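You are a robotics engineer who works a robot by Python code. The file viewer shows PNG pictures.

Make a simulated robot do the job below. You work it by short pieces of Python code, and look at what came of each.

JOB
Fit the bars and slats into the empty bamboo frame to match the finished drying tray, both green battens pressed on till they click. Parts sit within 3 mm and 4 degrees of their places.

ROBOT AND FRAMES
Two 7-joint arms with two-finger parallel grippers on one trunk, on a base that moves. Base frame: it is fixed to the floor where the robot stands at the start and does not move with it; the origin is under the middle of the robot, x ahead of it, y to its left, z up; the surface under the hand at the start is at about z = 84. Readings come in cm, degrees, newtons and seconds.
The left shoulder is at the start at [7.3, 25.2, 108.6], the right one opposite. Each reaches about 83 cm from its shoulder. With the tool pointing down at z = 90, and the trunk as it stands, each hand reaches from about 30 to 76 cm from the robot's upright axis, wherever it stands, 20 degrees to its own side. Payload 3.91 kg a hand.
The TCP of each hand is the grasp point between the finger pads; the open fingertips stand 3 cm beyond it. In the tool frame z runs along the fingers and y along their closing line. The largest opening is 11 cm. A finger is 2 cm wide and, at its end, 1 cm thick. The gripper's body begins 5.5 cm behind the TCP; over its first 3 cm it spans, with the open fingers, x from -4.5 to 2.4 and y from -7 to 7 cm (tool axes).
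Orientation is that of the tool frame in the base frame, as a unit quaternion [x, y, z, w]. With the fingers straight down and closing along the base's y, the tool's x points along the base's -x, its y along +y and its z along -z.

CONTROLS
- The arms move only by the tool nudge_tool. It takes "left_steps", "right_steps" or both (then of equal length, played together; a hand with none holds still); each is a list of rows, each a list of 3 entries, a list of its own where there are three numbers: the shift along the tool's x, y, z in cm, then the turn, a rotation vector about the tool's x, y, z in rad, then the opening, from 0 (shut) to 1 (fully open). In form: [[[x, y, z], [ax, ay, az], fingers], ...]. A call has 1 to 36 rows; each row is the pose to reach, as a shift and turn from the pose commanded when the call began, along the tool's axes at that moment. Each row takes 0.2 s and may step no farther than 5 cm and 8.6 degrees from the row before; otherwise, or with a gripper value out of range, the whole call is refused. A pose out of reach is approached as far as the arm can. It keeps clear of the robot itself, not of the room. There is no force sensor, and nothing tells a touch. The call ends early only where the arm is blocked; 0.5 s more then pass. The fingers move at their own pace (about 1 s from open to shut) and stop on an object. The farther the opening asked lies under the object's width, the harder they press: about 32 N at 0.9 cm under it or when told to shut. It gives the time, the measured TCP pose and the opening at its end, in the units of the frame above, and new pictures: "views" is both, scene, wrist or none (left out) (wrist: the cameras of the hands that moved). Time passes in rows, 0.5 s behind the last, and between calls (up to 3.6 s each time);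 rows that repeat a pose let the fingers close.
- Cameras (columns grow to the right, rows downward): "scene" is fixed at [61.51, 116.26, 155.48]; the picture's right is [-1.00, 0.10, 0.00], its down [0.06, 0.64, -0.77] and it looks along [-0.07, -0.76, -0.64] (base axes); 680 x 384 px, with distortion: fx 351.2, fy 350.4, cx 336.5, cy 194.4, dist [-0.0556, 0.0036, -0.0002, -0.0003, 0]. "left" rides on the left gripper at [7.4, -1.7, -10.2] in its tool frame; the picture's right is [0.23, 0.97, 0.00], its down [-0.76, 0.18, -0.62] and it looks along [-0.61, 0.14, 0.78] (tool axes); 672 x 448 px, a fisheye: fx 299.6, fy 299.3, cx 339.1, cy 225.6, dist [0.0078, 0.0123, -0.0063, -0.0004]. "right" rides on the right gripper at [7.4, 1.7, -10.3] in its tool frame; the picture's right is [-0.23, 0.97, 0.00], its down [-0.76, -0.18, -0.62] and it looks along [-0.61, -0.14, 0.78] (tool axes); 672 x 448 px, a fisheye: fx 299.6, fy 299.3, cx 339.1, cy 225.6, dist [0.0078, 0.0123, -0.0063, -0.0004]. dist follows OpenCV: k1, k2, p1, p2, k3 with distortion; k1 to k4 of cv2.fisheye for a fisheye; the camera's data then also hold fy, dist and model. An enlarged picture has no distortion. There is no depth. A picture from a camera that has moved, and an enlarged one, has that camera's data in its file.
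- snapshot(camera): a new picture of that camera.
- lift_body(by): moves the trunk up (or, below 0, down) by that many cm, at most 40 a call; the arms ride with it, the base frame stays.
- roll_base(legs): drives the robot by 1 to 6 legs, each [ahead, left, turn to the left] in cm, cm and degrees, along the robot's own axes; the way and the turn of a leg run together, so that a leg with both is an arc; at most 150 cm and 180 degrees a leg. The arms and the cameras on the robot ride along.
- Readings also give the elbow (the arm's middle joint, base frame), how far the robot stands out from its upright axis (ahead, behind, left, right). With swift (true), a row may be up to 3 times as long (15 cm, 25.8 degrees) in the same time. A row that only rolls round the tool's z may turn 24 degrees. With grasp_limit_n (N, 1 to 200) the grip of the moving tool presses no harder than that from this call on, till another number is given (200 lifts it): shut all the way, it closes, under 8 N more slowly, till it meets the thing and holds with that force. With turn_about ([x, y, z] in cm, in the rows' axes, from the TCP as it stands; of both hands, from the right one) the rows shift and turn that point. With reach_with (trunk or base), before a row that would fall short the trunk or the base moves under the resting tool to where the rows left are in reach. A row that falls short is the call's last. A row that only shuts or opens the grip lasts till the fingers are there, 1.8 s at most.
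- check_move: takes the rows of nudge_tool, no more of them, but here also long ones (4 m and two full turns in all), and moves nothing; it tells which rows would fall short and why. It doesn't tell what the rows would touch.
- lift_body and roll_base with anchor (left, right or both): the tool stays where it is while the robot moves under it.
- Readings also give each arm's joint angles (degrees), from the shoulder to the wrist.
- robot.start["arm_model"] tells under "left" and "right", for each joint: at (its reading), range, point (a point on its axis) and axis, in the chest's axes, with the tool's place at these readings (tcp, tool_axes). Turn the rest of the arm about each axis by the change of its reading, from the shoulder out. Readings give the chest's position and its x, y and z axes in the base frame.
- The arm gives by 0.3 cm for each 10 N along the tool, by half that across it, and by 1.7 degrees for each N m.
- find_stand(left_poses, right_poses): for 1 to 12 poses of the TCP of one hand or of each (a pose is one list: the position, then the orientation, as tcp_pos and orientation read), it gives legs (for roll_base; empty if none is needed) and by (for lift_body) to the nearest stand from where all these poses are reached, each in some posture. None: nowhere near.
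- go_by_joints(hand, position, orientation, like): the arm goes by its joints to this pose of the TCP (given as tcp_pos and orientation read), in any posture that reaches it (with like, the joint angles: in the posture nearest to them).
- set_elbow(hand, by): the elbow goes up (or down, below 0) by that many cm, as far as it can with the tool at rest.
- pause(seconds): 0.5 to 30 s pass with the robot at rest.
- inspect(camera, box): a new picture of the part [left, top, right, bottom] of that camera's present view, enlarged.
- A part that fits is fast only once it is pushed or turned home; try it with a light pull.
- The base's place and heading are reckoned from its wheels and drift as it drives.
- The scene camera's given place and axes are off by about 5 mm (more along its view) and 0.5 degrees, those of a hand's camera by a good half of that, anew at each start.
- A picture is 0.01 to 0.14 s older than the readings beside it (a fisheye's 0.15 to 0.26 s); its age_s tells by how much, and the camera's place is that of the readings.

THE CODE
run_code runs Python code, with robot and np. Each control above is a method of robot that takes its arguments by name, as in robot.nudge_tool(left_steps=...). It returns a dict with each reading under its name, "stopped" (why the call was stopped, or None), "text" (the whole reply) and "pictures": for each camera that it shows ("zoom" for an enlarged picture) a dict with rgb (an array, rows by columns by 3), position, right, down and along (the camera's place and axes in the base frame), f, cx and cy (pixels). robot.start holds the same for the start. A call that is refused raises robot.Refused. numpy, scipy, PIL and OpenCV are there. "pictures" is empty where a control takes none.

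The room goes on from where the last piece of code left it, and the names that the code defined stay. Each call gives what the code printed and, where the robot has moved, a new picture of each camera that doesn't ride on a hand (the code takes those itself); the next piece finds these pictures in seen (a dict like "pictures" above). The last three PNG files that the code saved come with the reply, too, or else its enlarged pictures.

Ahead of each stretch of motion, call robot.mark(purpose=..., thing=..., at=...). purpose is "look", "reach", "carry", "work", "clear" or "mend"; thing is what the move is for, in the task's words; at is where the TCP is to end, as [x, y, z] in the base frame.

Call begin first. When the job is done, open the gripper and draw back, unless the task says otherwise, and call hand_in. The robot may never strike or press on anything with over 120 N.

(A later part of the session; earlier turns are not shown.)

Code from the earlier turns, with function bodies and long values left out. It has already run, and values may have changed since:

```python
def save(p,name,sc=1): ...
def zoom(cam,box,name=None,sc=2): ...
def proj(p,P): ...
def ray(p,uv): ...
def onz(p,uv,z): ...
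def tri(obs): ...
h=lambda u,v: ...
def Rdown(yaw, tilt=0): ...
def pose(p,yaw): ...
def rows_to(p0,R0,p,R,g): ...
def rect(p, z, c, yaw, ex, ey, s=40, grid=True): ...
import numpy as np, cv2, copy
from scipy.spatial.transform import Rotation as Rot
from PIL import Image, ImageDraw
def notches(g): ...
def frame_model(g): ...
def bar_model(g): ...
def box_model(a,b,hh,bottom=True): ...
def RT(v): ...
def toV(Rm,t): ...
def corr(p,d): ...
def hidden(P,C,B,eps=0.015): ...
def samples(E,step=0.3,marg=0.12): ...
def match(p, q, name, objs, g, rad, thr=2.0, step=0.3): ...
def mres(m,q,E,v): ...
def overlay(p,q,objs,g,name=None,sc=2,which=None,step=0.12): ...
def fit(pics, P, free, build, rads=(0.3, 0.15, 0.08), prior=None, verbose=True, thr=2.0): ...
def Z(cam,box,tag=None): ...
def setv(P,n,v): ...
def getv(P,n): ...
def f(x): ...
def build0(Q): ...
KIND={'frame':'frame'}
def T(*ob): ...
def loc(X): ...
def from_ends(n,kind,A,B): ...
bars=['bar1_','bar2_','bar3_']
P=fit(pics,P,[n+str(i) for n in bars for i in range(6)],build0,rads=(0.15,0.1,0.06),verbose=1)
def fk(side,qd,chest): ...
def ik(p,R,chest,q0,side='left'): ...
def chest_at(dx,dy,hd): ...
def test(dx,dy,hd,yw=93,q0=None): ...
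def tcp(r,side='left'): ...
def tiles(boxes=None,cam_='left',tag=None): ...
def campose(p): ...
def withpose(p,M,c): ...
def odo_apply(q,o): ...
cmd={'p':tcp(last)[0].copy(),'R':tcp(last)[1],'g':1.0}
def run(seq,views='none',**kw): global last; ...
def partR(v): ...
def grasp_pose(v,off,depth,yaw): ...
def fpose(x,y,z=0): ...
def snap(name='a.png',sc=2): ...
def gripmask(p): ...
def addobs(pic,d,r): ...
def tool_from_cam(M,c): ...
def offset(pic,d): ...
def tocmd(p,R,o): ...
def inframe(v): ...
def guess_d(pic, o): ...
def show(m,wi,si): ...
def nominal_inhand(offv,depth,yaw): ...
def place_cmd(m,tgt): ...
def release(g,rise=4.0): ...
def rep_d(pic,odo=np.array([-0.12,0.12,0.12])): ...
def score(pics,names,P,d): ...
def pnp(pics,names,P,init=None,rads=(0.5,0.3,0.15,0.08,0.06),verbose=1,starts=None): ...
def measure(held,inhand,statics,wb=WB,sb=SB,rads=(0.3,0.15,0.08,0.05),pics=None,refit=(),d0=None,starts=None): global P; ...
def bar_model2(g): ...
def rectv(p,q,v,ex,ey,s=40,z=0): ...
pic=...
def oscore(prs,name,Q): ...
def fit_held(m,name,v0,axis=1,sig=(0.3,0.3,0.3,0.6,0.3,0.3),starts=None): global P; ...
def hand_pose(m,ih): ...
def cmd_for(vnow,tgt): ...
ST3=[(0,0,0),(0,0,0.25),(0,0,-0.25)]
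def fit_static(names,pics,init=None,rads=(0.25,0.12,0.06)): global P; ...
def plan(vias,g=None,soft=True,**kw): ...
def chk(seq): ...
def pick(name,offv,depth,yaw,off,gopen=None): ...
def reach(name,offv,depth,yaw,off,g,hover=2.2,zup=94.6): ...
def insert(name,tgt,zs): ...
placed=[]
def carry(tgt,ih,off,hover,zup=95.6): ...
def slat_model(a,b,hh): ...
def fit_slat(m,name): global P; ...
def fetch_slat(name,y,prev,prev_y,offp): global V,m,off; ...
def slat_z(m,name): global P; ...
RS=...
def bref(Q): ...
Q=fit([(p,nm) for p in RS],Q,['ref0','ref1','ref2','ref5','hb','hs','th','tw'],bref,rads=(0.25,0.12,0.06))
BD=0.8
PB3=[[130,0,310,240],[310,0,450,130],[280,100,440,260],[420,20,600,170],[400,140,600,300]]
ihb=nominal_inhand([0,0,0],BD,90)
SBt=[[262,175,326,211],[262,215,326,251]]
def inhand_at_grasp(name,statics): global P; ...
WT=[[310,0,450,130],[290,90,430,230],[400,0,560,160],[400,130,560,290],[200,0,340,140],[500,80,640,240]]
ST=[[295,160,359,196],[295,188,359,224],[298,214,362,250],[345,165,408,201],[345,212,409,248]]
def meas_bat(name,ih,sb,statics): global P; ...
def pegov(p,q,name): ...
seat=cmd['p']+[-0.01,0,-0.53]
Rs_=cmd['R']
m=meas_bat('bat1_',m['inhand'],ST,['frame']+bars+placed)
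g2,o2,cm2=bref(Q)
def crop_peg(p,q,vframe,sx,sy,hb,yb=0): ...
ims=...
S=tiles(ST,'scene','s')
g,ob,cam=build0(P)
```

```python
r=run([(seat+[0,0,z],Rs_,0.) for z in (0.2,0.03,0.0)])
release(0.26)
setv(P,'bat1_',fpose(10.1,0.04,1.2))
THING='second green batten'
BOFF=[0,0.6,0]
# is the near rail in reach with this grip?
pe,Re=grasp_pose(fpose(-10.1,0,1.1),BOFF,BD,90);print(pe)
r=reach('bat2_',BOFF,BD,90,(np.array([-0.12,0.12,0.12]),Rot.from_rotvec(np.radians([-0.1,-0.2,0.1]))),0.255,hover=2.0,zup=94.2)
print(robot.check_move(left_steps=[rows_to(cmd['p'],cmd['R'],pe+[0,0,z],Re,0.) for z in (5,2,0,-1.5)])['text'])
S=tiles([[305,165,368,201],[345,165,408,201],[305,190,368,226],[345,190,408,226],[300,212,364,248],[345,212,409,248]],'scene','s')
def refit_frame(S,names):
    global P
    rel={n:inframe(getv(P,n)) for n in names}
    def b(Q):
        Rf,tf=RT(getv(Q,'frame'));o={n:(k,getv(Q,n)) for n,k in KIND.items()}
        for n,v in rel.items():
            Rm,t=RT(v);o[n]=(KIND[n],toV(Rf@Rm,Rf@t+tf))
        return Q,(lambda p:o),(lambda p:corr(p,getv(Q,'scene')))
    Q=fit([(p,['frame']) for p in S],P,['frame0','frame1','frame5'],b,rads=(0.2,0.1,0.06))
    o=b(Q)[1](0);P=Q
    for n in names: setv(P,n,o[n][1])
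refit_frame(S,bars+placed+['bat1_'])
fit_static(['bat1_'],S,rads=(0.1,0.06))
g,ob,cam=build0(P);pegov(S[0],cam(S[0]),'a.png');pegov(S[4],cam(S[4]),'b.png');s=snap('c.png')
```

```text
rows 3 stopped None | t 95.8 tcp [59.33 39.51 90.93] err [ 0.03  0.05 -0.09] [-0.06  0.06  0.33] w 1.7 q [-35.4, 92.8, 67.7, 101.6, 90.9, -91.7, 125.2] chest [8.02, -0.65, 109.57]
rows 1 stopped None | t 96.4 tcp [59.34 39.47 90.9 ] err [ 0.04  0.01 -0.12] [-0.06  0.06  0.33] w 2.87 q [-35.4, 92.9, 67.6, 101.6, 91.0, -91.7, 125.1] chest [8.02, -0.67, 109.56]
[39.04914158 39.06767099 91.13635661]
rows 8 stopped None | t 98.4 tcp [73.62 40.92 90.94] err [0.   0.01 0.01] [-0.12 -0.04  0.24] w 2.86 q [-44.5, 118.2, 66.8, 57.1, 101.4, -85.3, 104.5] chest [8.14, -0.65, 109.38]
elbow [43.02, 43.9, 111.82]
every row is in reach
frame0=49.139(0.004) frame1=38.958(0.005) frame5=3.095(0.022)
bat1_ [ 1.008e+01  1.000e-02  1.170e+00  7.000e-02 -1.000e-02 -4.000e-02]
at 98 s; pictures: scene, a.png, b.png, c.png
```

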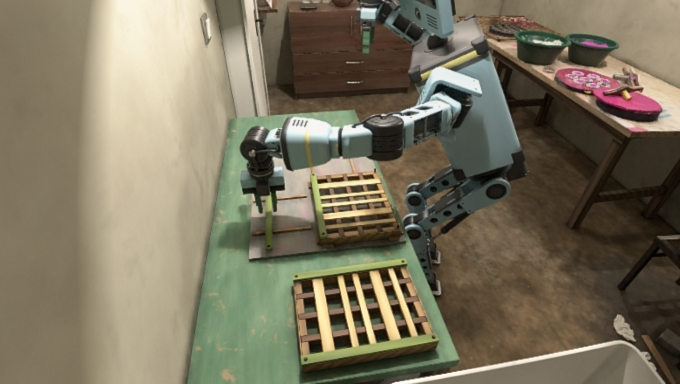

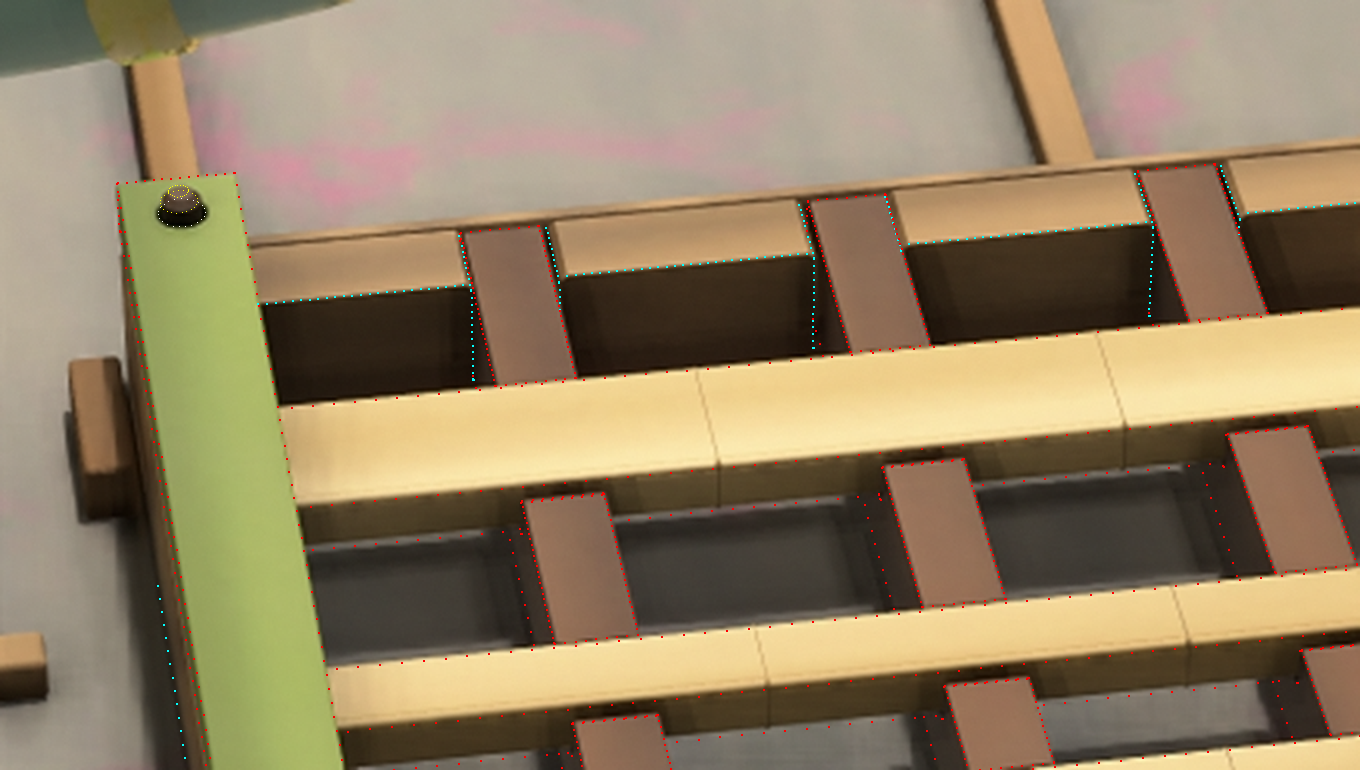

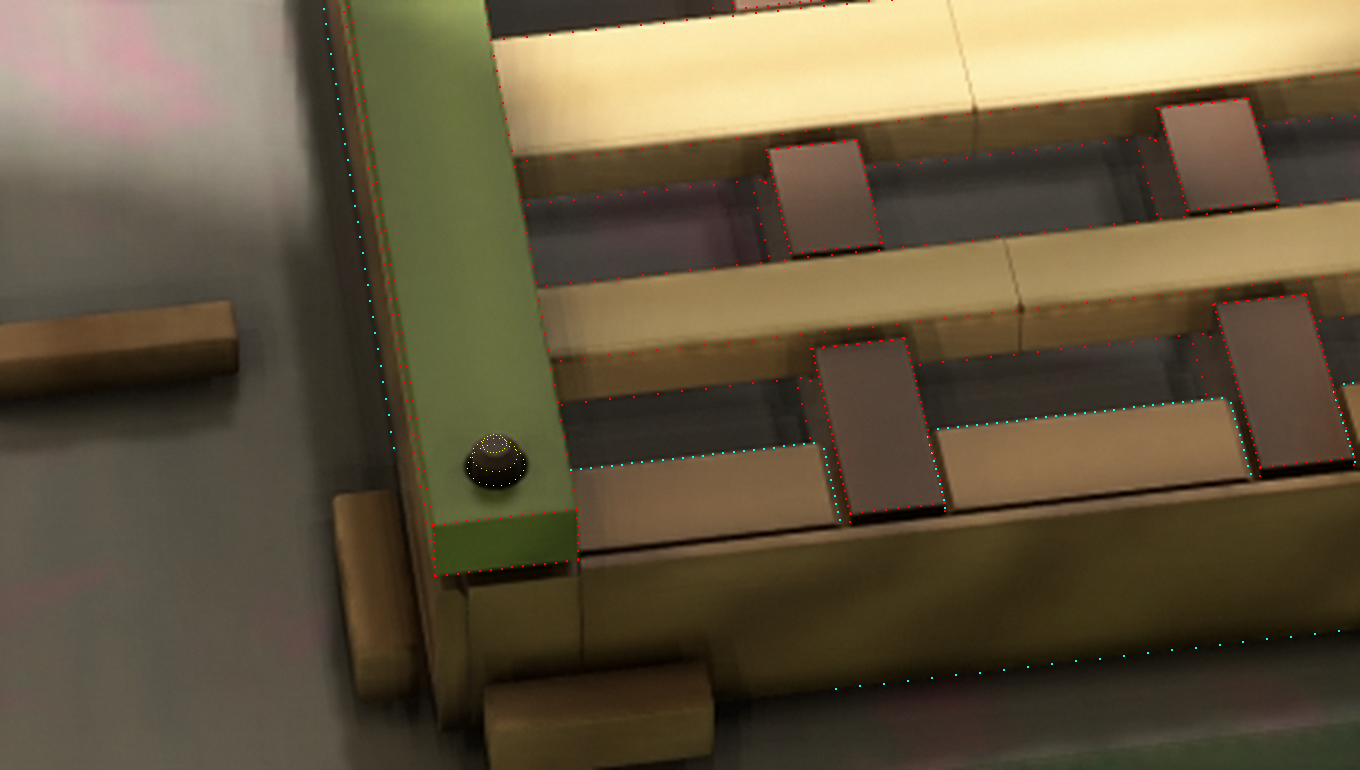

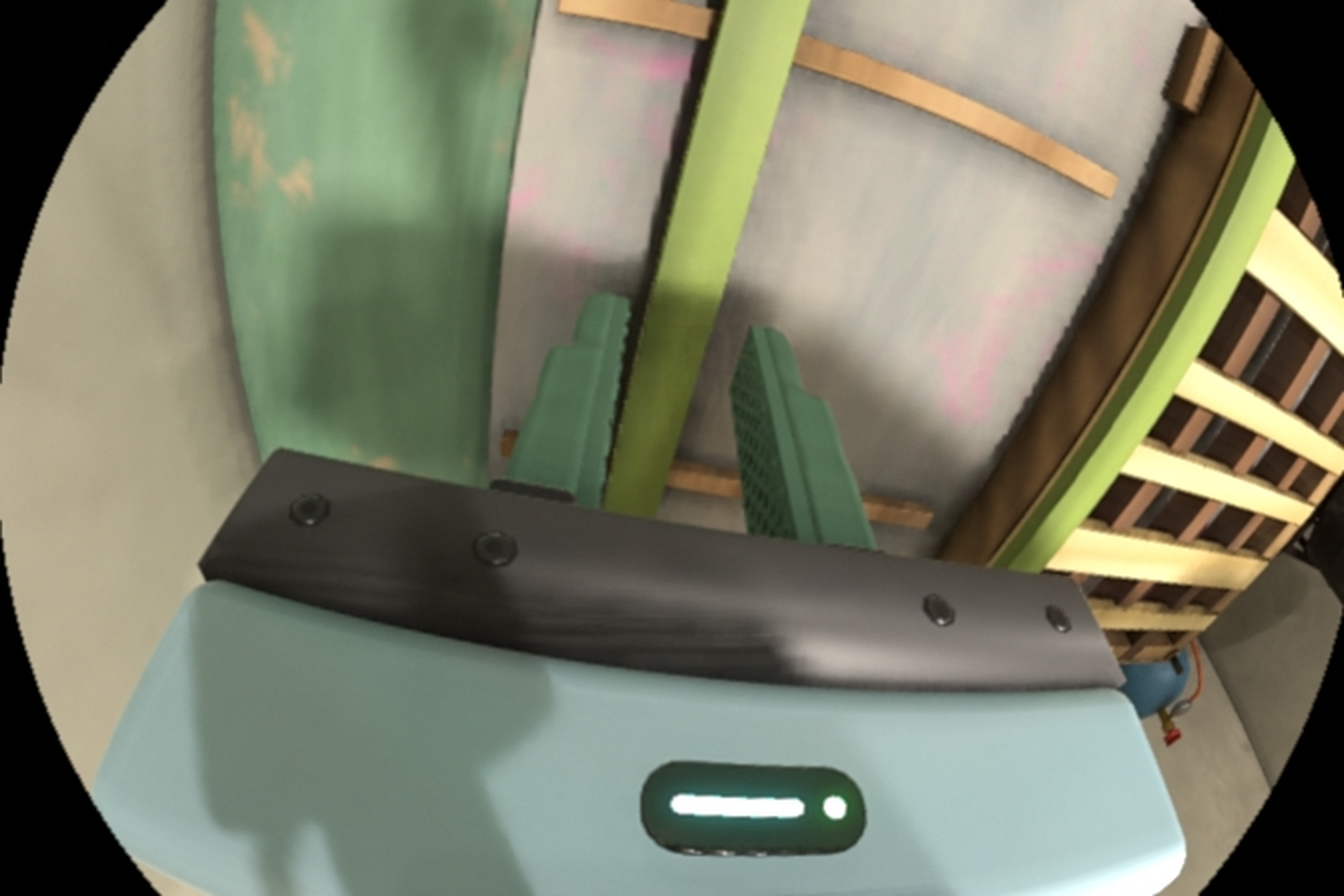

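```python
import inspect as _i
print(cmd)
print(getv(P,'bat2_'), getv(P,'bat1_'), getv(P,'frame'))
print(WT, SBt, PB3)
```

```text
{'p': array([73.6159277 , 40.90833572, 90.92685806]), 'R': Rotation.from_matrix(array([[ 0.05097586, -0.99869374, -0.00350377],
                            [-0.99869744, -0.05098319,  0.00203537],
                            [-0.00221134,  0.00339546, -0.99999179]])), 'g': 0.255}
[7.35275283e+01 4.04298016e+01 8.68466857e+01 1.64650488e-02
 0.00000000e+00 3.02221840e+00] [ 5.91997993e+01  3.95108664e+01  8.90051661e+01  7.21243599e-02
 -1.38345727e-02  3.05155788e+00] [49.13915985 38.95767429 87.83635661  0.          0.          3.09492986]
[[310, 0, 450, 130], [290, 90, 430, 230], [400, 0, 560, 160], [400, 130, 560, 290], [200, 0, 340, 140], [500, 80, 640, 240]] [[262, 175, 326, 211], [262, 215, 326, 251]] [[130, 0, 310, 240], [310, 0, 450, 130], [280, 100, 440, 260], [420, 20, 600, 170], [400, 140, 600, 300]]
at 98 s; pictures: none, as the robot has not moved
```

```python
V=tiles(PB3,tag='v'); d=pnp(V,['frame','bat1_','bat2_']+bars+placed,P,init=rep_d(V[0]),starts=ST3); off=offset(V[0],d)
print(d)
pic=snap('left')
print(type(pic))
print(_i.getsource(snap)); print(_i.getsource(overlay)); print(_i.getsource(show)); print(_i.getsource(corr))
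```

```text
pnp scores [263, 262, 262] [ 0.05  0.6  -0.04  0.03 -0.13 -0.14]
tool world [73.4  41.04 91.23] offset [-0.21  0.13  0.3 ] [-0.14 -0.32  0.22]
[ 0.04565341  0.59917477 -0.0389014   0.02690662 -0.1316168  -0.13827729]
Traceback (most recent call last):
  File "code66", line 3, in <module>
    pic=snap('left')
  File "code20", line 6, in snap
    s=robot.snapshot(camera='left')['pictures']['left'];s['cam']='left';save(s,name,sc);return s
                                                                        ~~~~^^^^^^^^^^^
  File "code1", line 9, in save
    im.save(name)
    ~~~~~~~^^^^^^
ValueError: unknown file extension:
at 98 s; pictures: 545_zoom.png, 546_zoom.png, 547_zoom.png
```

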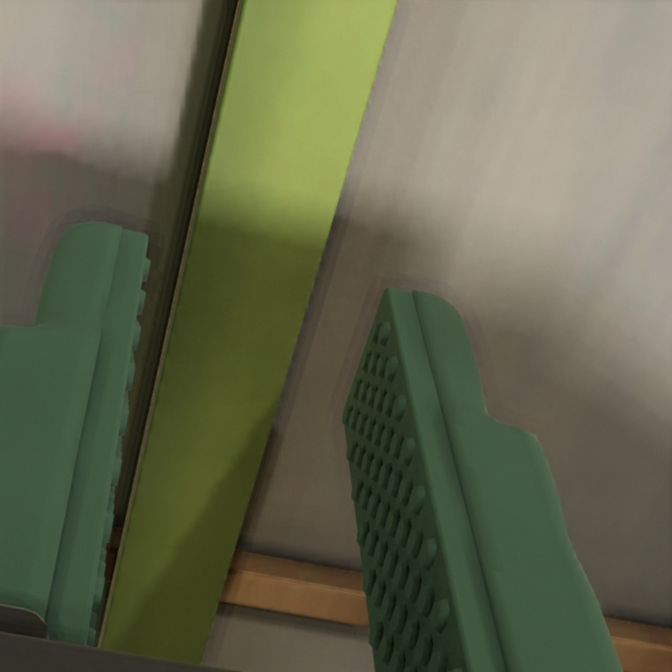

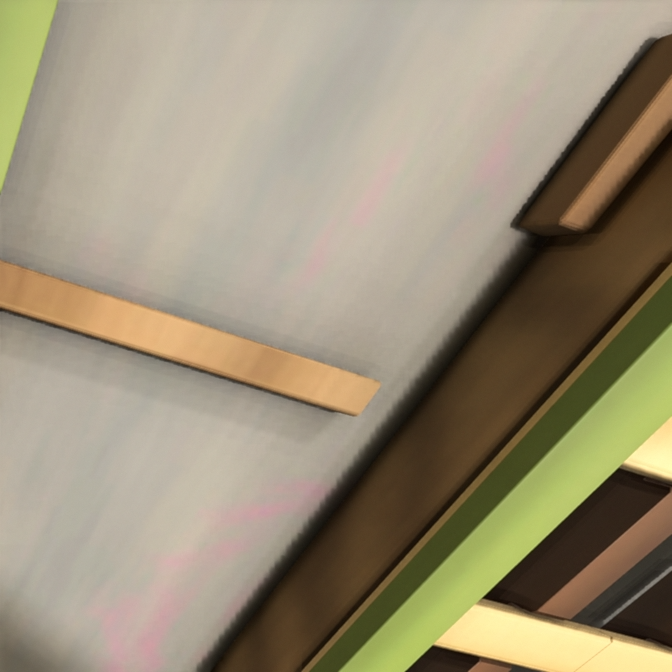

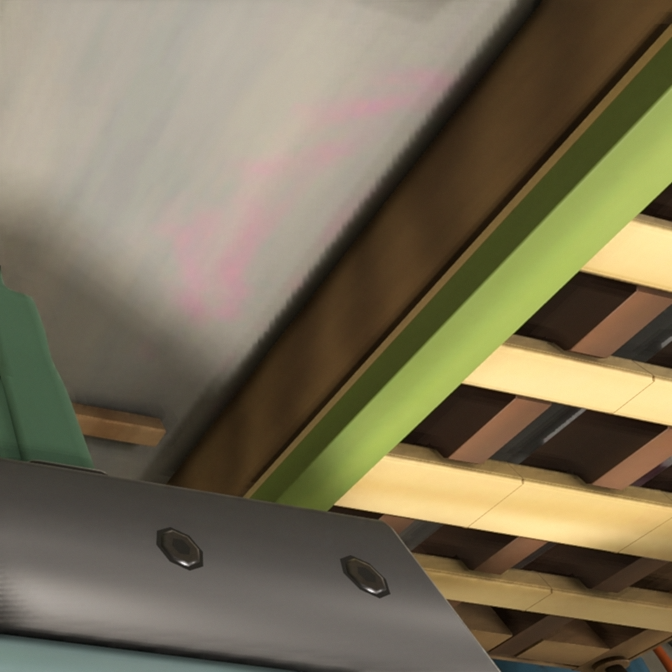

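```python
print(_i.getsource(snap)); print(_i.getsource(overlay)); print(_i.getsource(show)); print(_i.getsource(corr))
s=snap('a.png')
g,ob,cam=build0(P)
pegov(s,corr(s,d),'a.png')
```

```text
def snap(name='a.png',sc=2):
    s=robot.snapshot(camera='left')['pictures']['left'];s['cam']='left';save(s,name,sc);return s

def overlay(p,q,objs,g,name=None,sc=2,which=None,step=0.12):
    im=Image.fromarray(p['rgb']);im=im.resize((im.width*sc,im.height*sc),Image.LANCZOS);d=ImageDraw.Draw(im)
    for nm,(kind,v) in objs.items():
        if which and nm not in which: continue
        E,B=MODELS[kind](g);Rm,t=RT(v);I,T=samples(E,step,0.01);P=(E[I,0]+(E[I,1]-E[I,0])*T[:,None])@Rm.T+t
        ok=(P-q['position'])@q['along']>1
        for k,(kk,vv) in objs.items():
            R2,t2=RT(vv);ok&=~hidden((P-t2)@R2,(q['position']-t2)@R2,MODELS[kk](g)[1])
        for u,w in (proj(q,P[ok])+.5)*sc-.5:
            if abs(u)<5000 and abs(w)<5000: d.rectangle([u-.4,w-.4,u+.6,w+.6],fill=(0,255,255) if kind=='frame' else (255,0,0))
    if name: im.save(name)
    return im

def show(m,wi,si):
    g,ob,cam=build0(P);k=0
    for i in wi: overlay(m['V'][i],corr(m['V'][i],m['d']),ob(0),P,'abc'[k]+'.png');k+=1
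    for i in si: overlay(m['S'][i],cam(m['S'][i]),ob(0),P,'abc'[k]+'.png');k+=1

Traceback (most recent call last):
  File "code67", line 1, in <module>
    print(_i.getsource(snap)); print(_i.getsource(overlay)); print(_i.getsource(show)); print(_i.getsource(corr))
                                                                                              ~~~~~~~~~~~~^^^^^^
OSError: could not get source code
at 98 s; pictures: none, as the robot has not moved
```

```python
s=snap('b.png')
g,ob,cam=build0(P)
pegov(s,corr(s,d),'a.png')
```

```text
at 98 s; pictures: b.png, a.png
```

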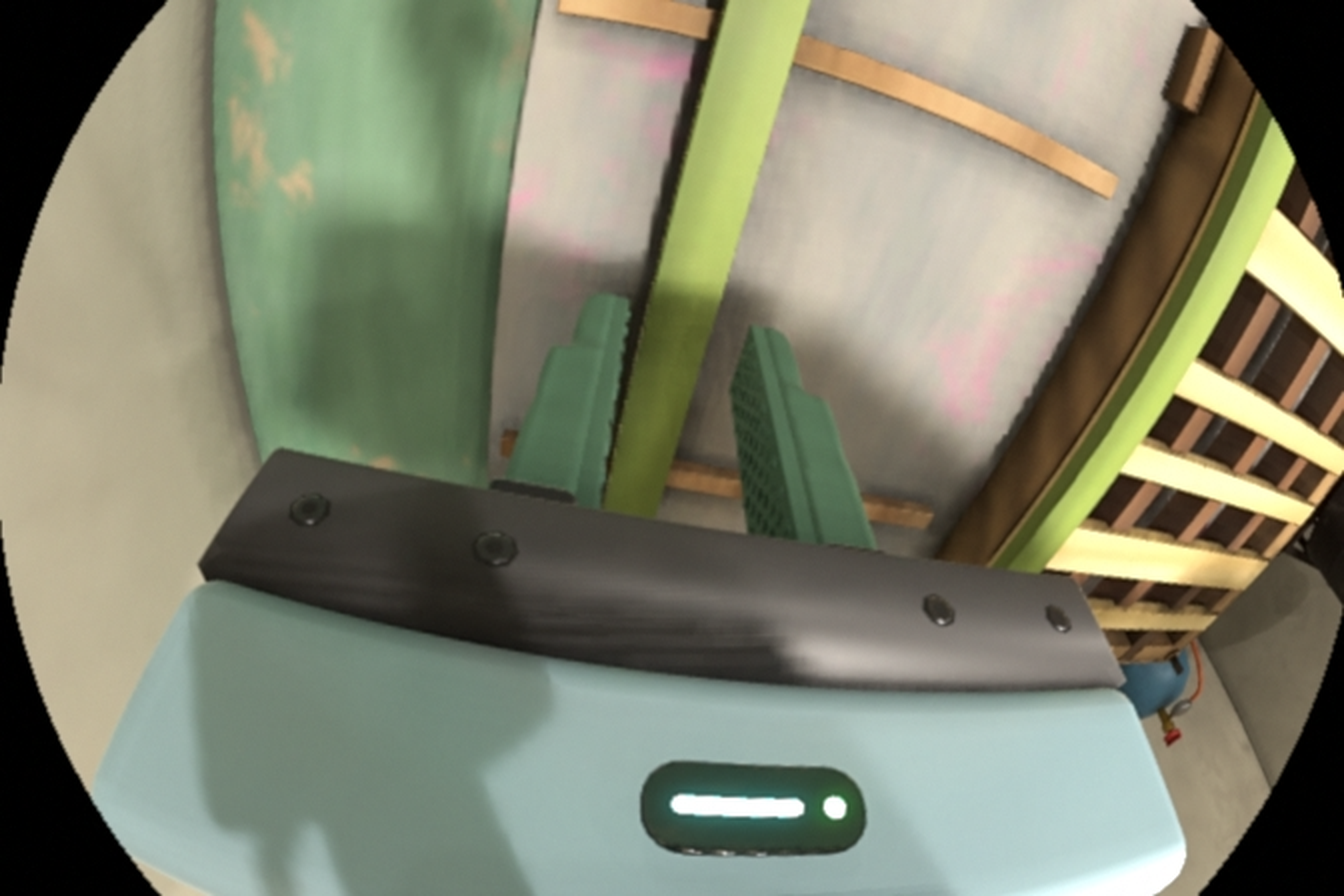

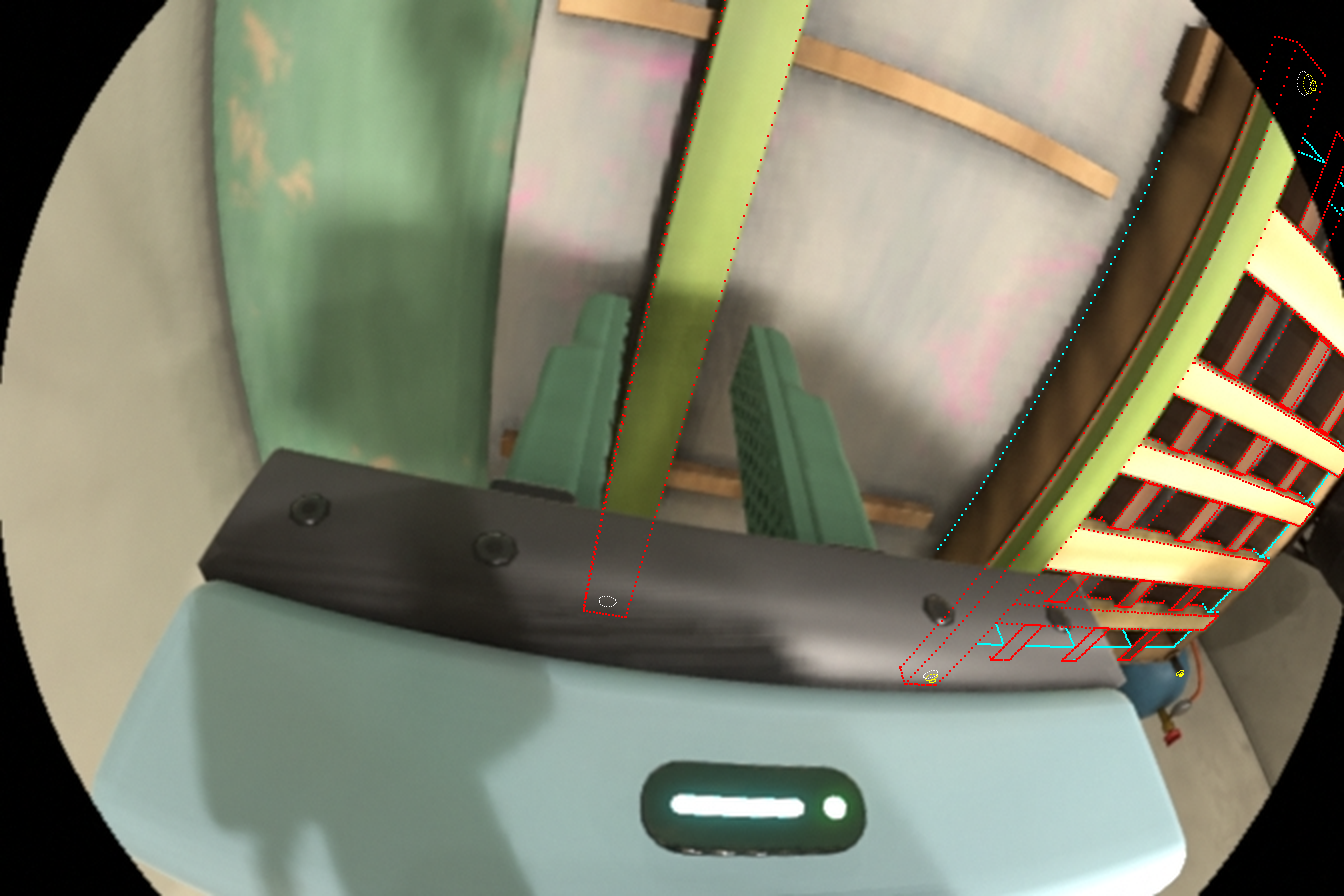

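```python
off=(np.array([-0.17,0.125,0.19]),Rot.from_rotvec(np.radians([-0.1,-0.28,0.16])))
r=pick('bat2_',BOFF,BD,90,off)
mg=inhand_at_grasp('bat2_',['frame','bat1_']+bars+placed)
print(mg['inhand'][0], ihb[0])
show(mg,[1],[0,1])
```

```text
rows 6 stopped None | t 100.3 tcp [73.75 41.02 88.81] err [ 0.08  0.12 -0.05] [-0.12 -0.12 -0.11] w 1.69 q [-46.7, 118.5, 66.2, 56.6, 102.1, -82.8, 103.6] chest [8.13, -0.65, 109.38]
pnp scores [123, 69, 34] [ 0.04  0.4   0.02  0.04 -0.21 -0.03]
tool world [73.5  41.12 89.08] offset [-0.17  0.22  0.22] [-0.12 -0.39 -0.19]
before [7.353e+01 4.043e+01 8.685e+01 2.000e-02 0.000e+00 3.020e+00]
   [30. 38.] [24.47  0.19 -0.89 -0.27 -0.13 -0.37]
   [30. 38.] [24.47  0.19 -0.89 -0.26 -0.13 -0.37]
in hand [ 0.66 -0.04  2.13]
after [73.57 40.47 86.95 -0.27 -0.13  2.72]
rot in hand [ 0.02  0.26 -0.06]
[ 0.65724802 -0.03581152  2.13212714] [-0.  -0.   2.2]
at 100 s; pictures: scene, a.png, b.png, c.png
```

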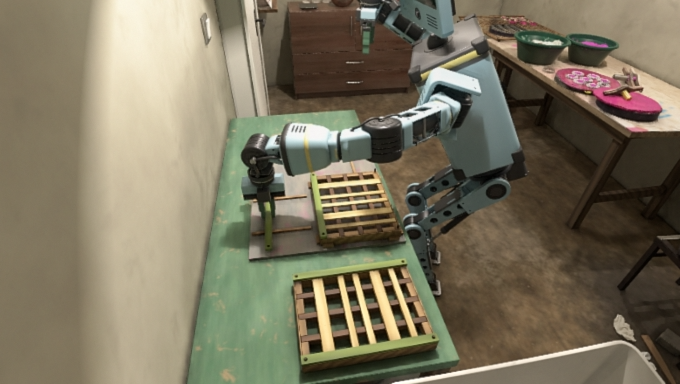

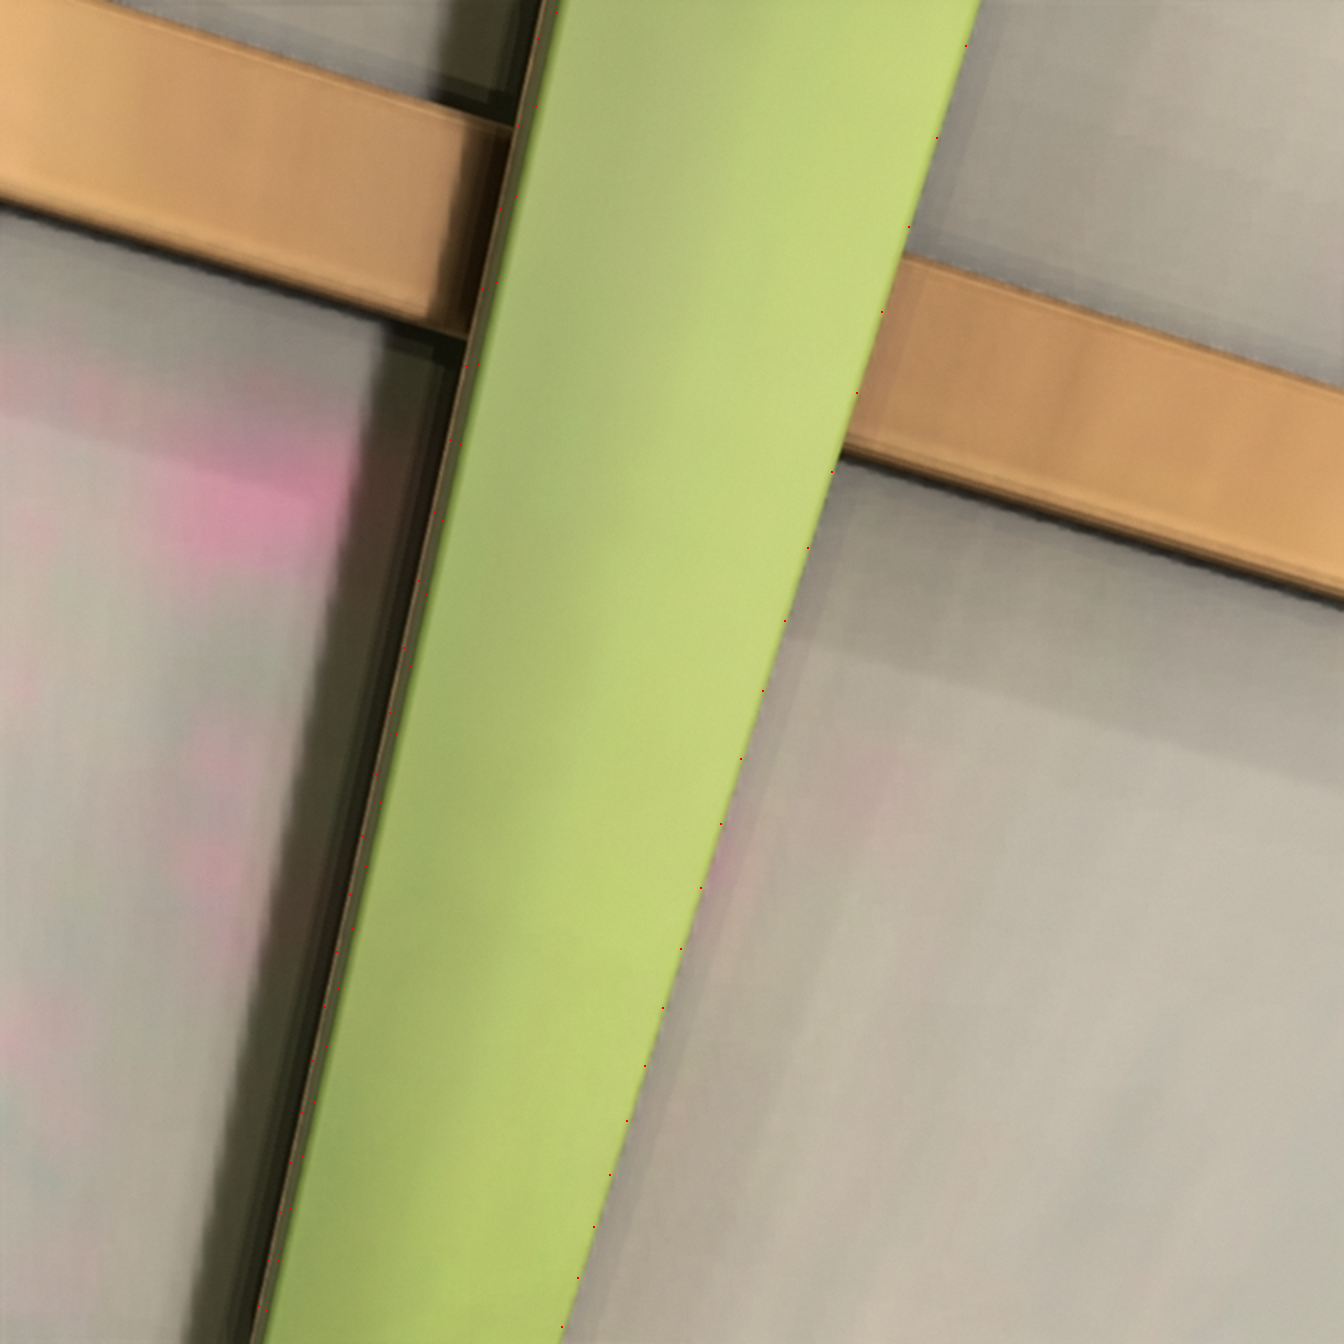

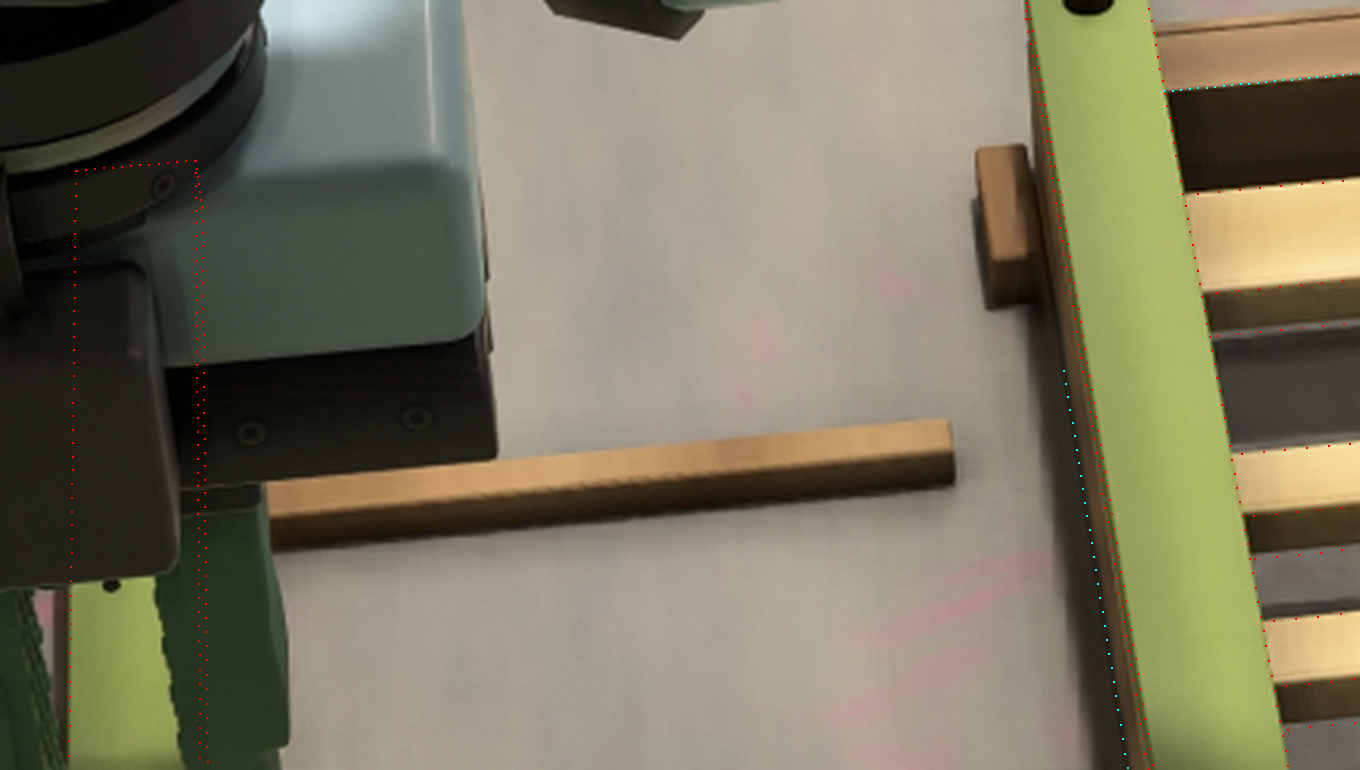

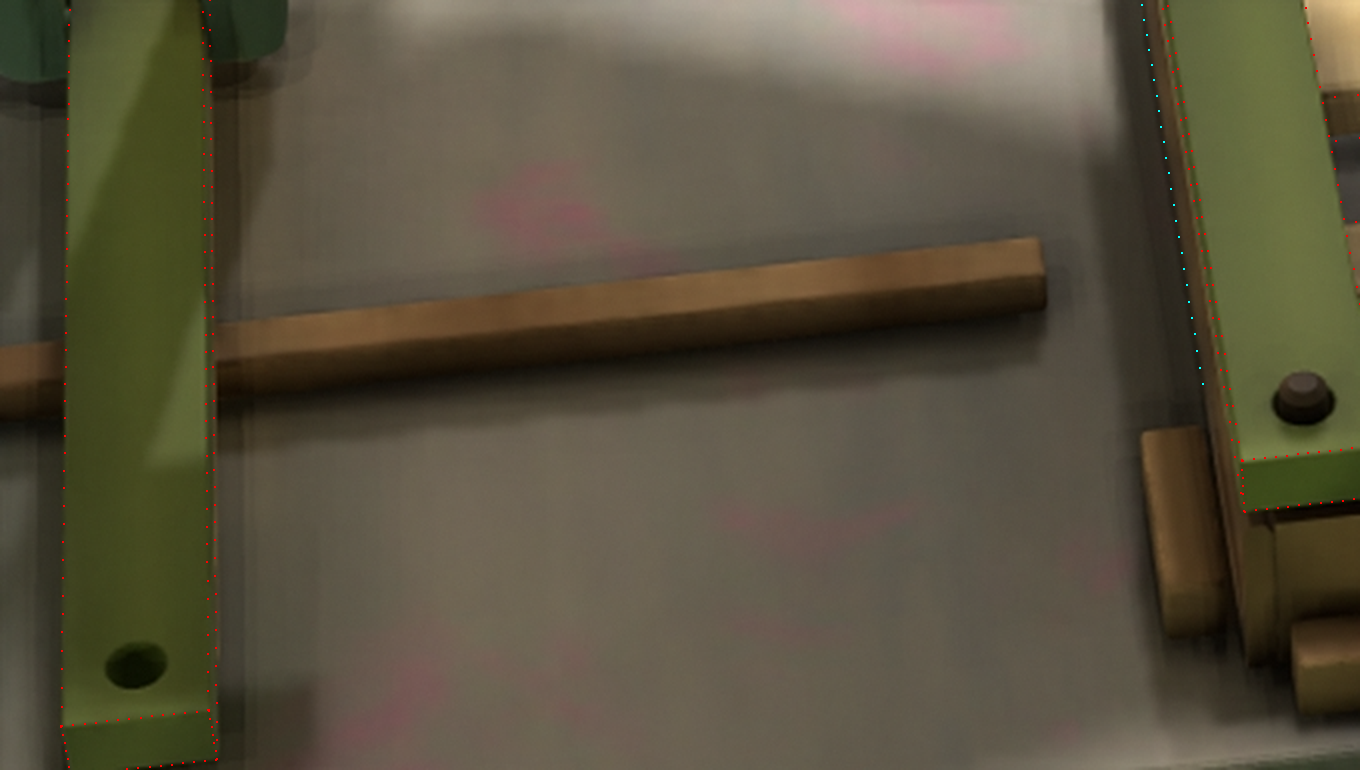

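```python
offp=(np.array([-0.05,0.1,0.15]),Rot.from_rotvec(np.radians([-0.05,-0.25,0.1])))
r=carry(fpose(-10.1,0,1.1),mg['inhand'],offp,1.8,zup=94.8)
s=snap('a.png')
```

```text
rows 15 stopped None | t 103.5 tcp [39.36 39.06 92.59] err [ 0.33  0.1  -0.13] [-0.15 -0.12  0.14] w 1.69 q [-42.0, 61.2, 86.9, 140.3, 93.9, -104.0, 133.1] chest [8.15, -0.7, 109.35]
elbow [14.67, 56.05, 104.04]
at 103 s; pictures: scene, a.png
```

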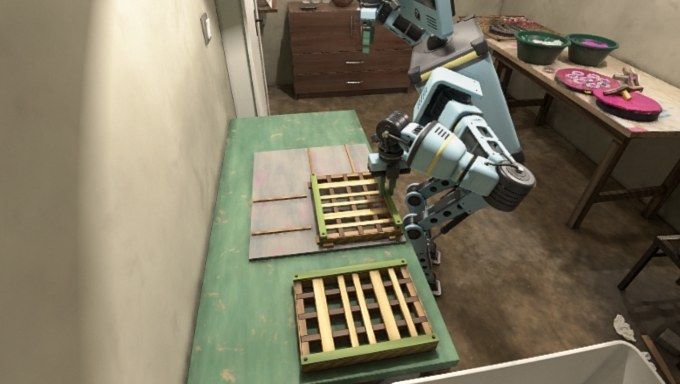

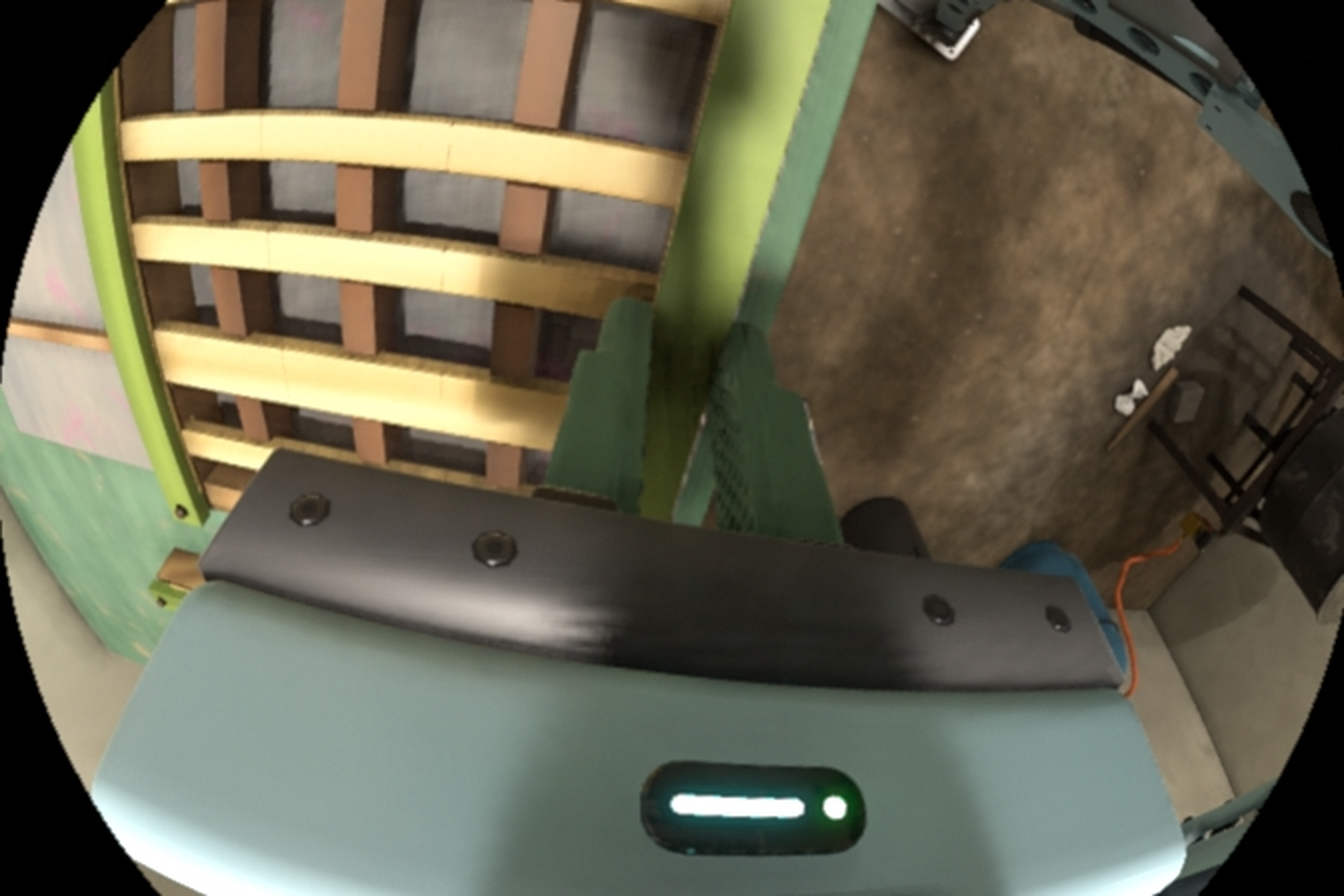

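```python
WT=[[310,0,450,130],[290,90,430,230],[200,0,340,140],[75,0,215,130],[75,110,215,250],[190,100,330,240]]
SN=[[345,165,408,201],[345,190,408,226],[350,212,414,248],[305,190,368,226]]
m=meas_bat('bat2_',mg['inhand'],SN,['frame','bat1_']+bars+placed)
print(inframe(getv(P,'bat2_')).round(2))
g,ob,cam=build0(P)
pegov(m['S'][0],cam(m['S'][0]),'a.png');pegov(m['S'][2],cam(m['S'][2]),'b.png');pegov(s,corr(s,m['d']),'c.png')
```

```text
pnp scores [544, 541, 528] [-0.04  0.82 -0.19  0.17 -0.39  0.28]
tool world [39.18 39.23 93.16] offset [0.14 0.27 0.44] [-0.41 -0.26 -0.32]
by hand [-9.9   0.15  3.19 -0.36  0.   -0.42]
   [19. 88.] [-9.88  0.14  2.8  -0.01 -0.12  0.16]
   [34. 38.] [-9.9   0.15  3.14 -0.35 -0.09 -0.42]
   [21. 55.] [-9.92  0.16  2.93 -0.44  0.09 -0.08]
   [21. 55.] [-9.92  0.16  2.93 -0.43  0.08 -0.08]
in hand [ 0.66 -0.06  2.52]
[-9.88  0.14  2.8  -0.01 -0.12  0.16]
at 103 s; pictures: a.png, b.png, c.png
```

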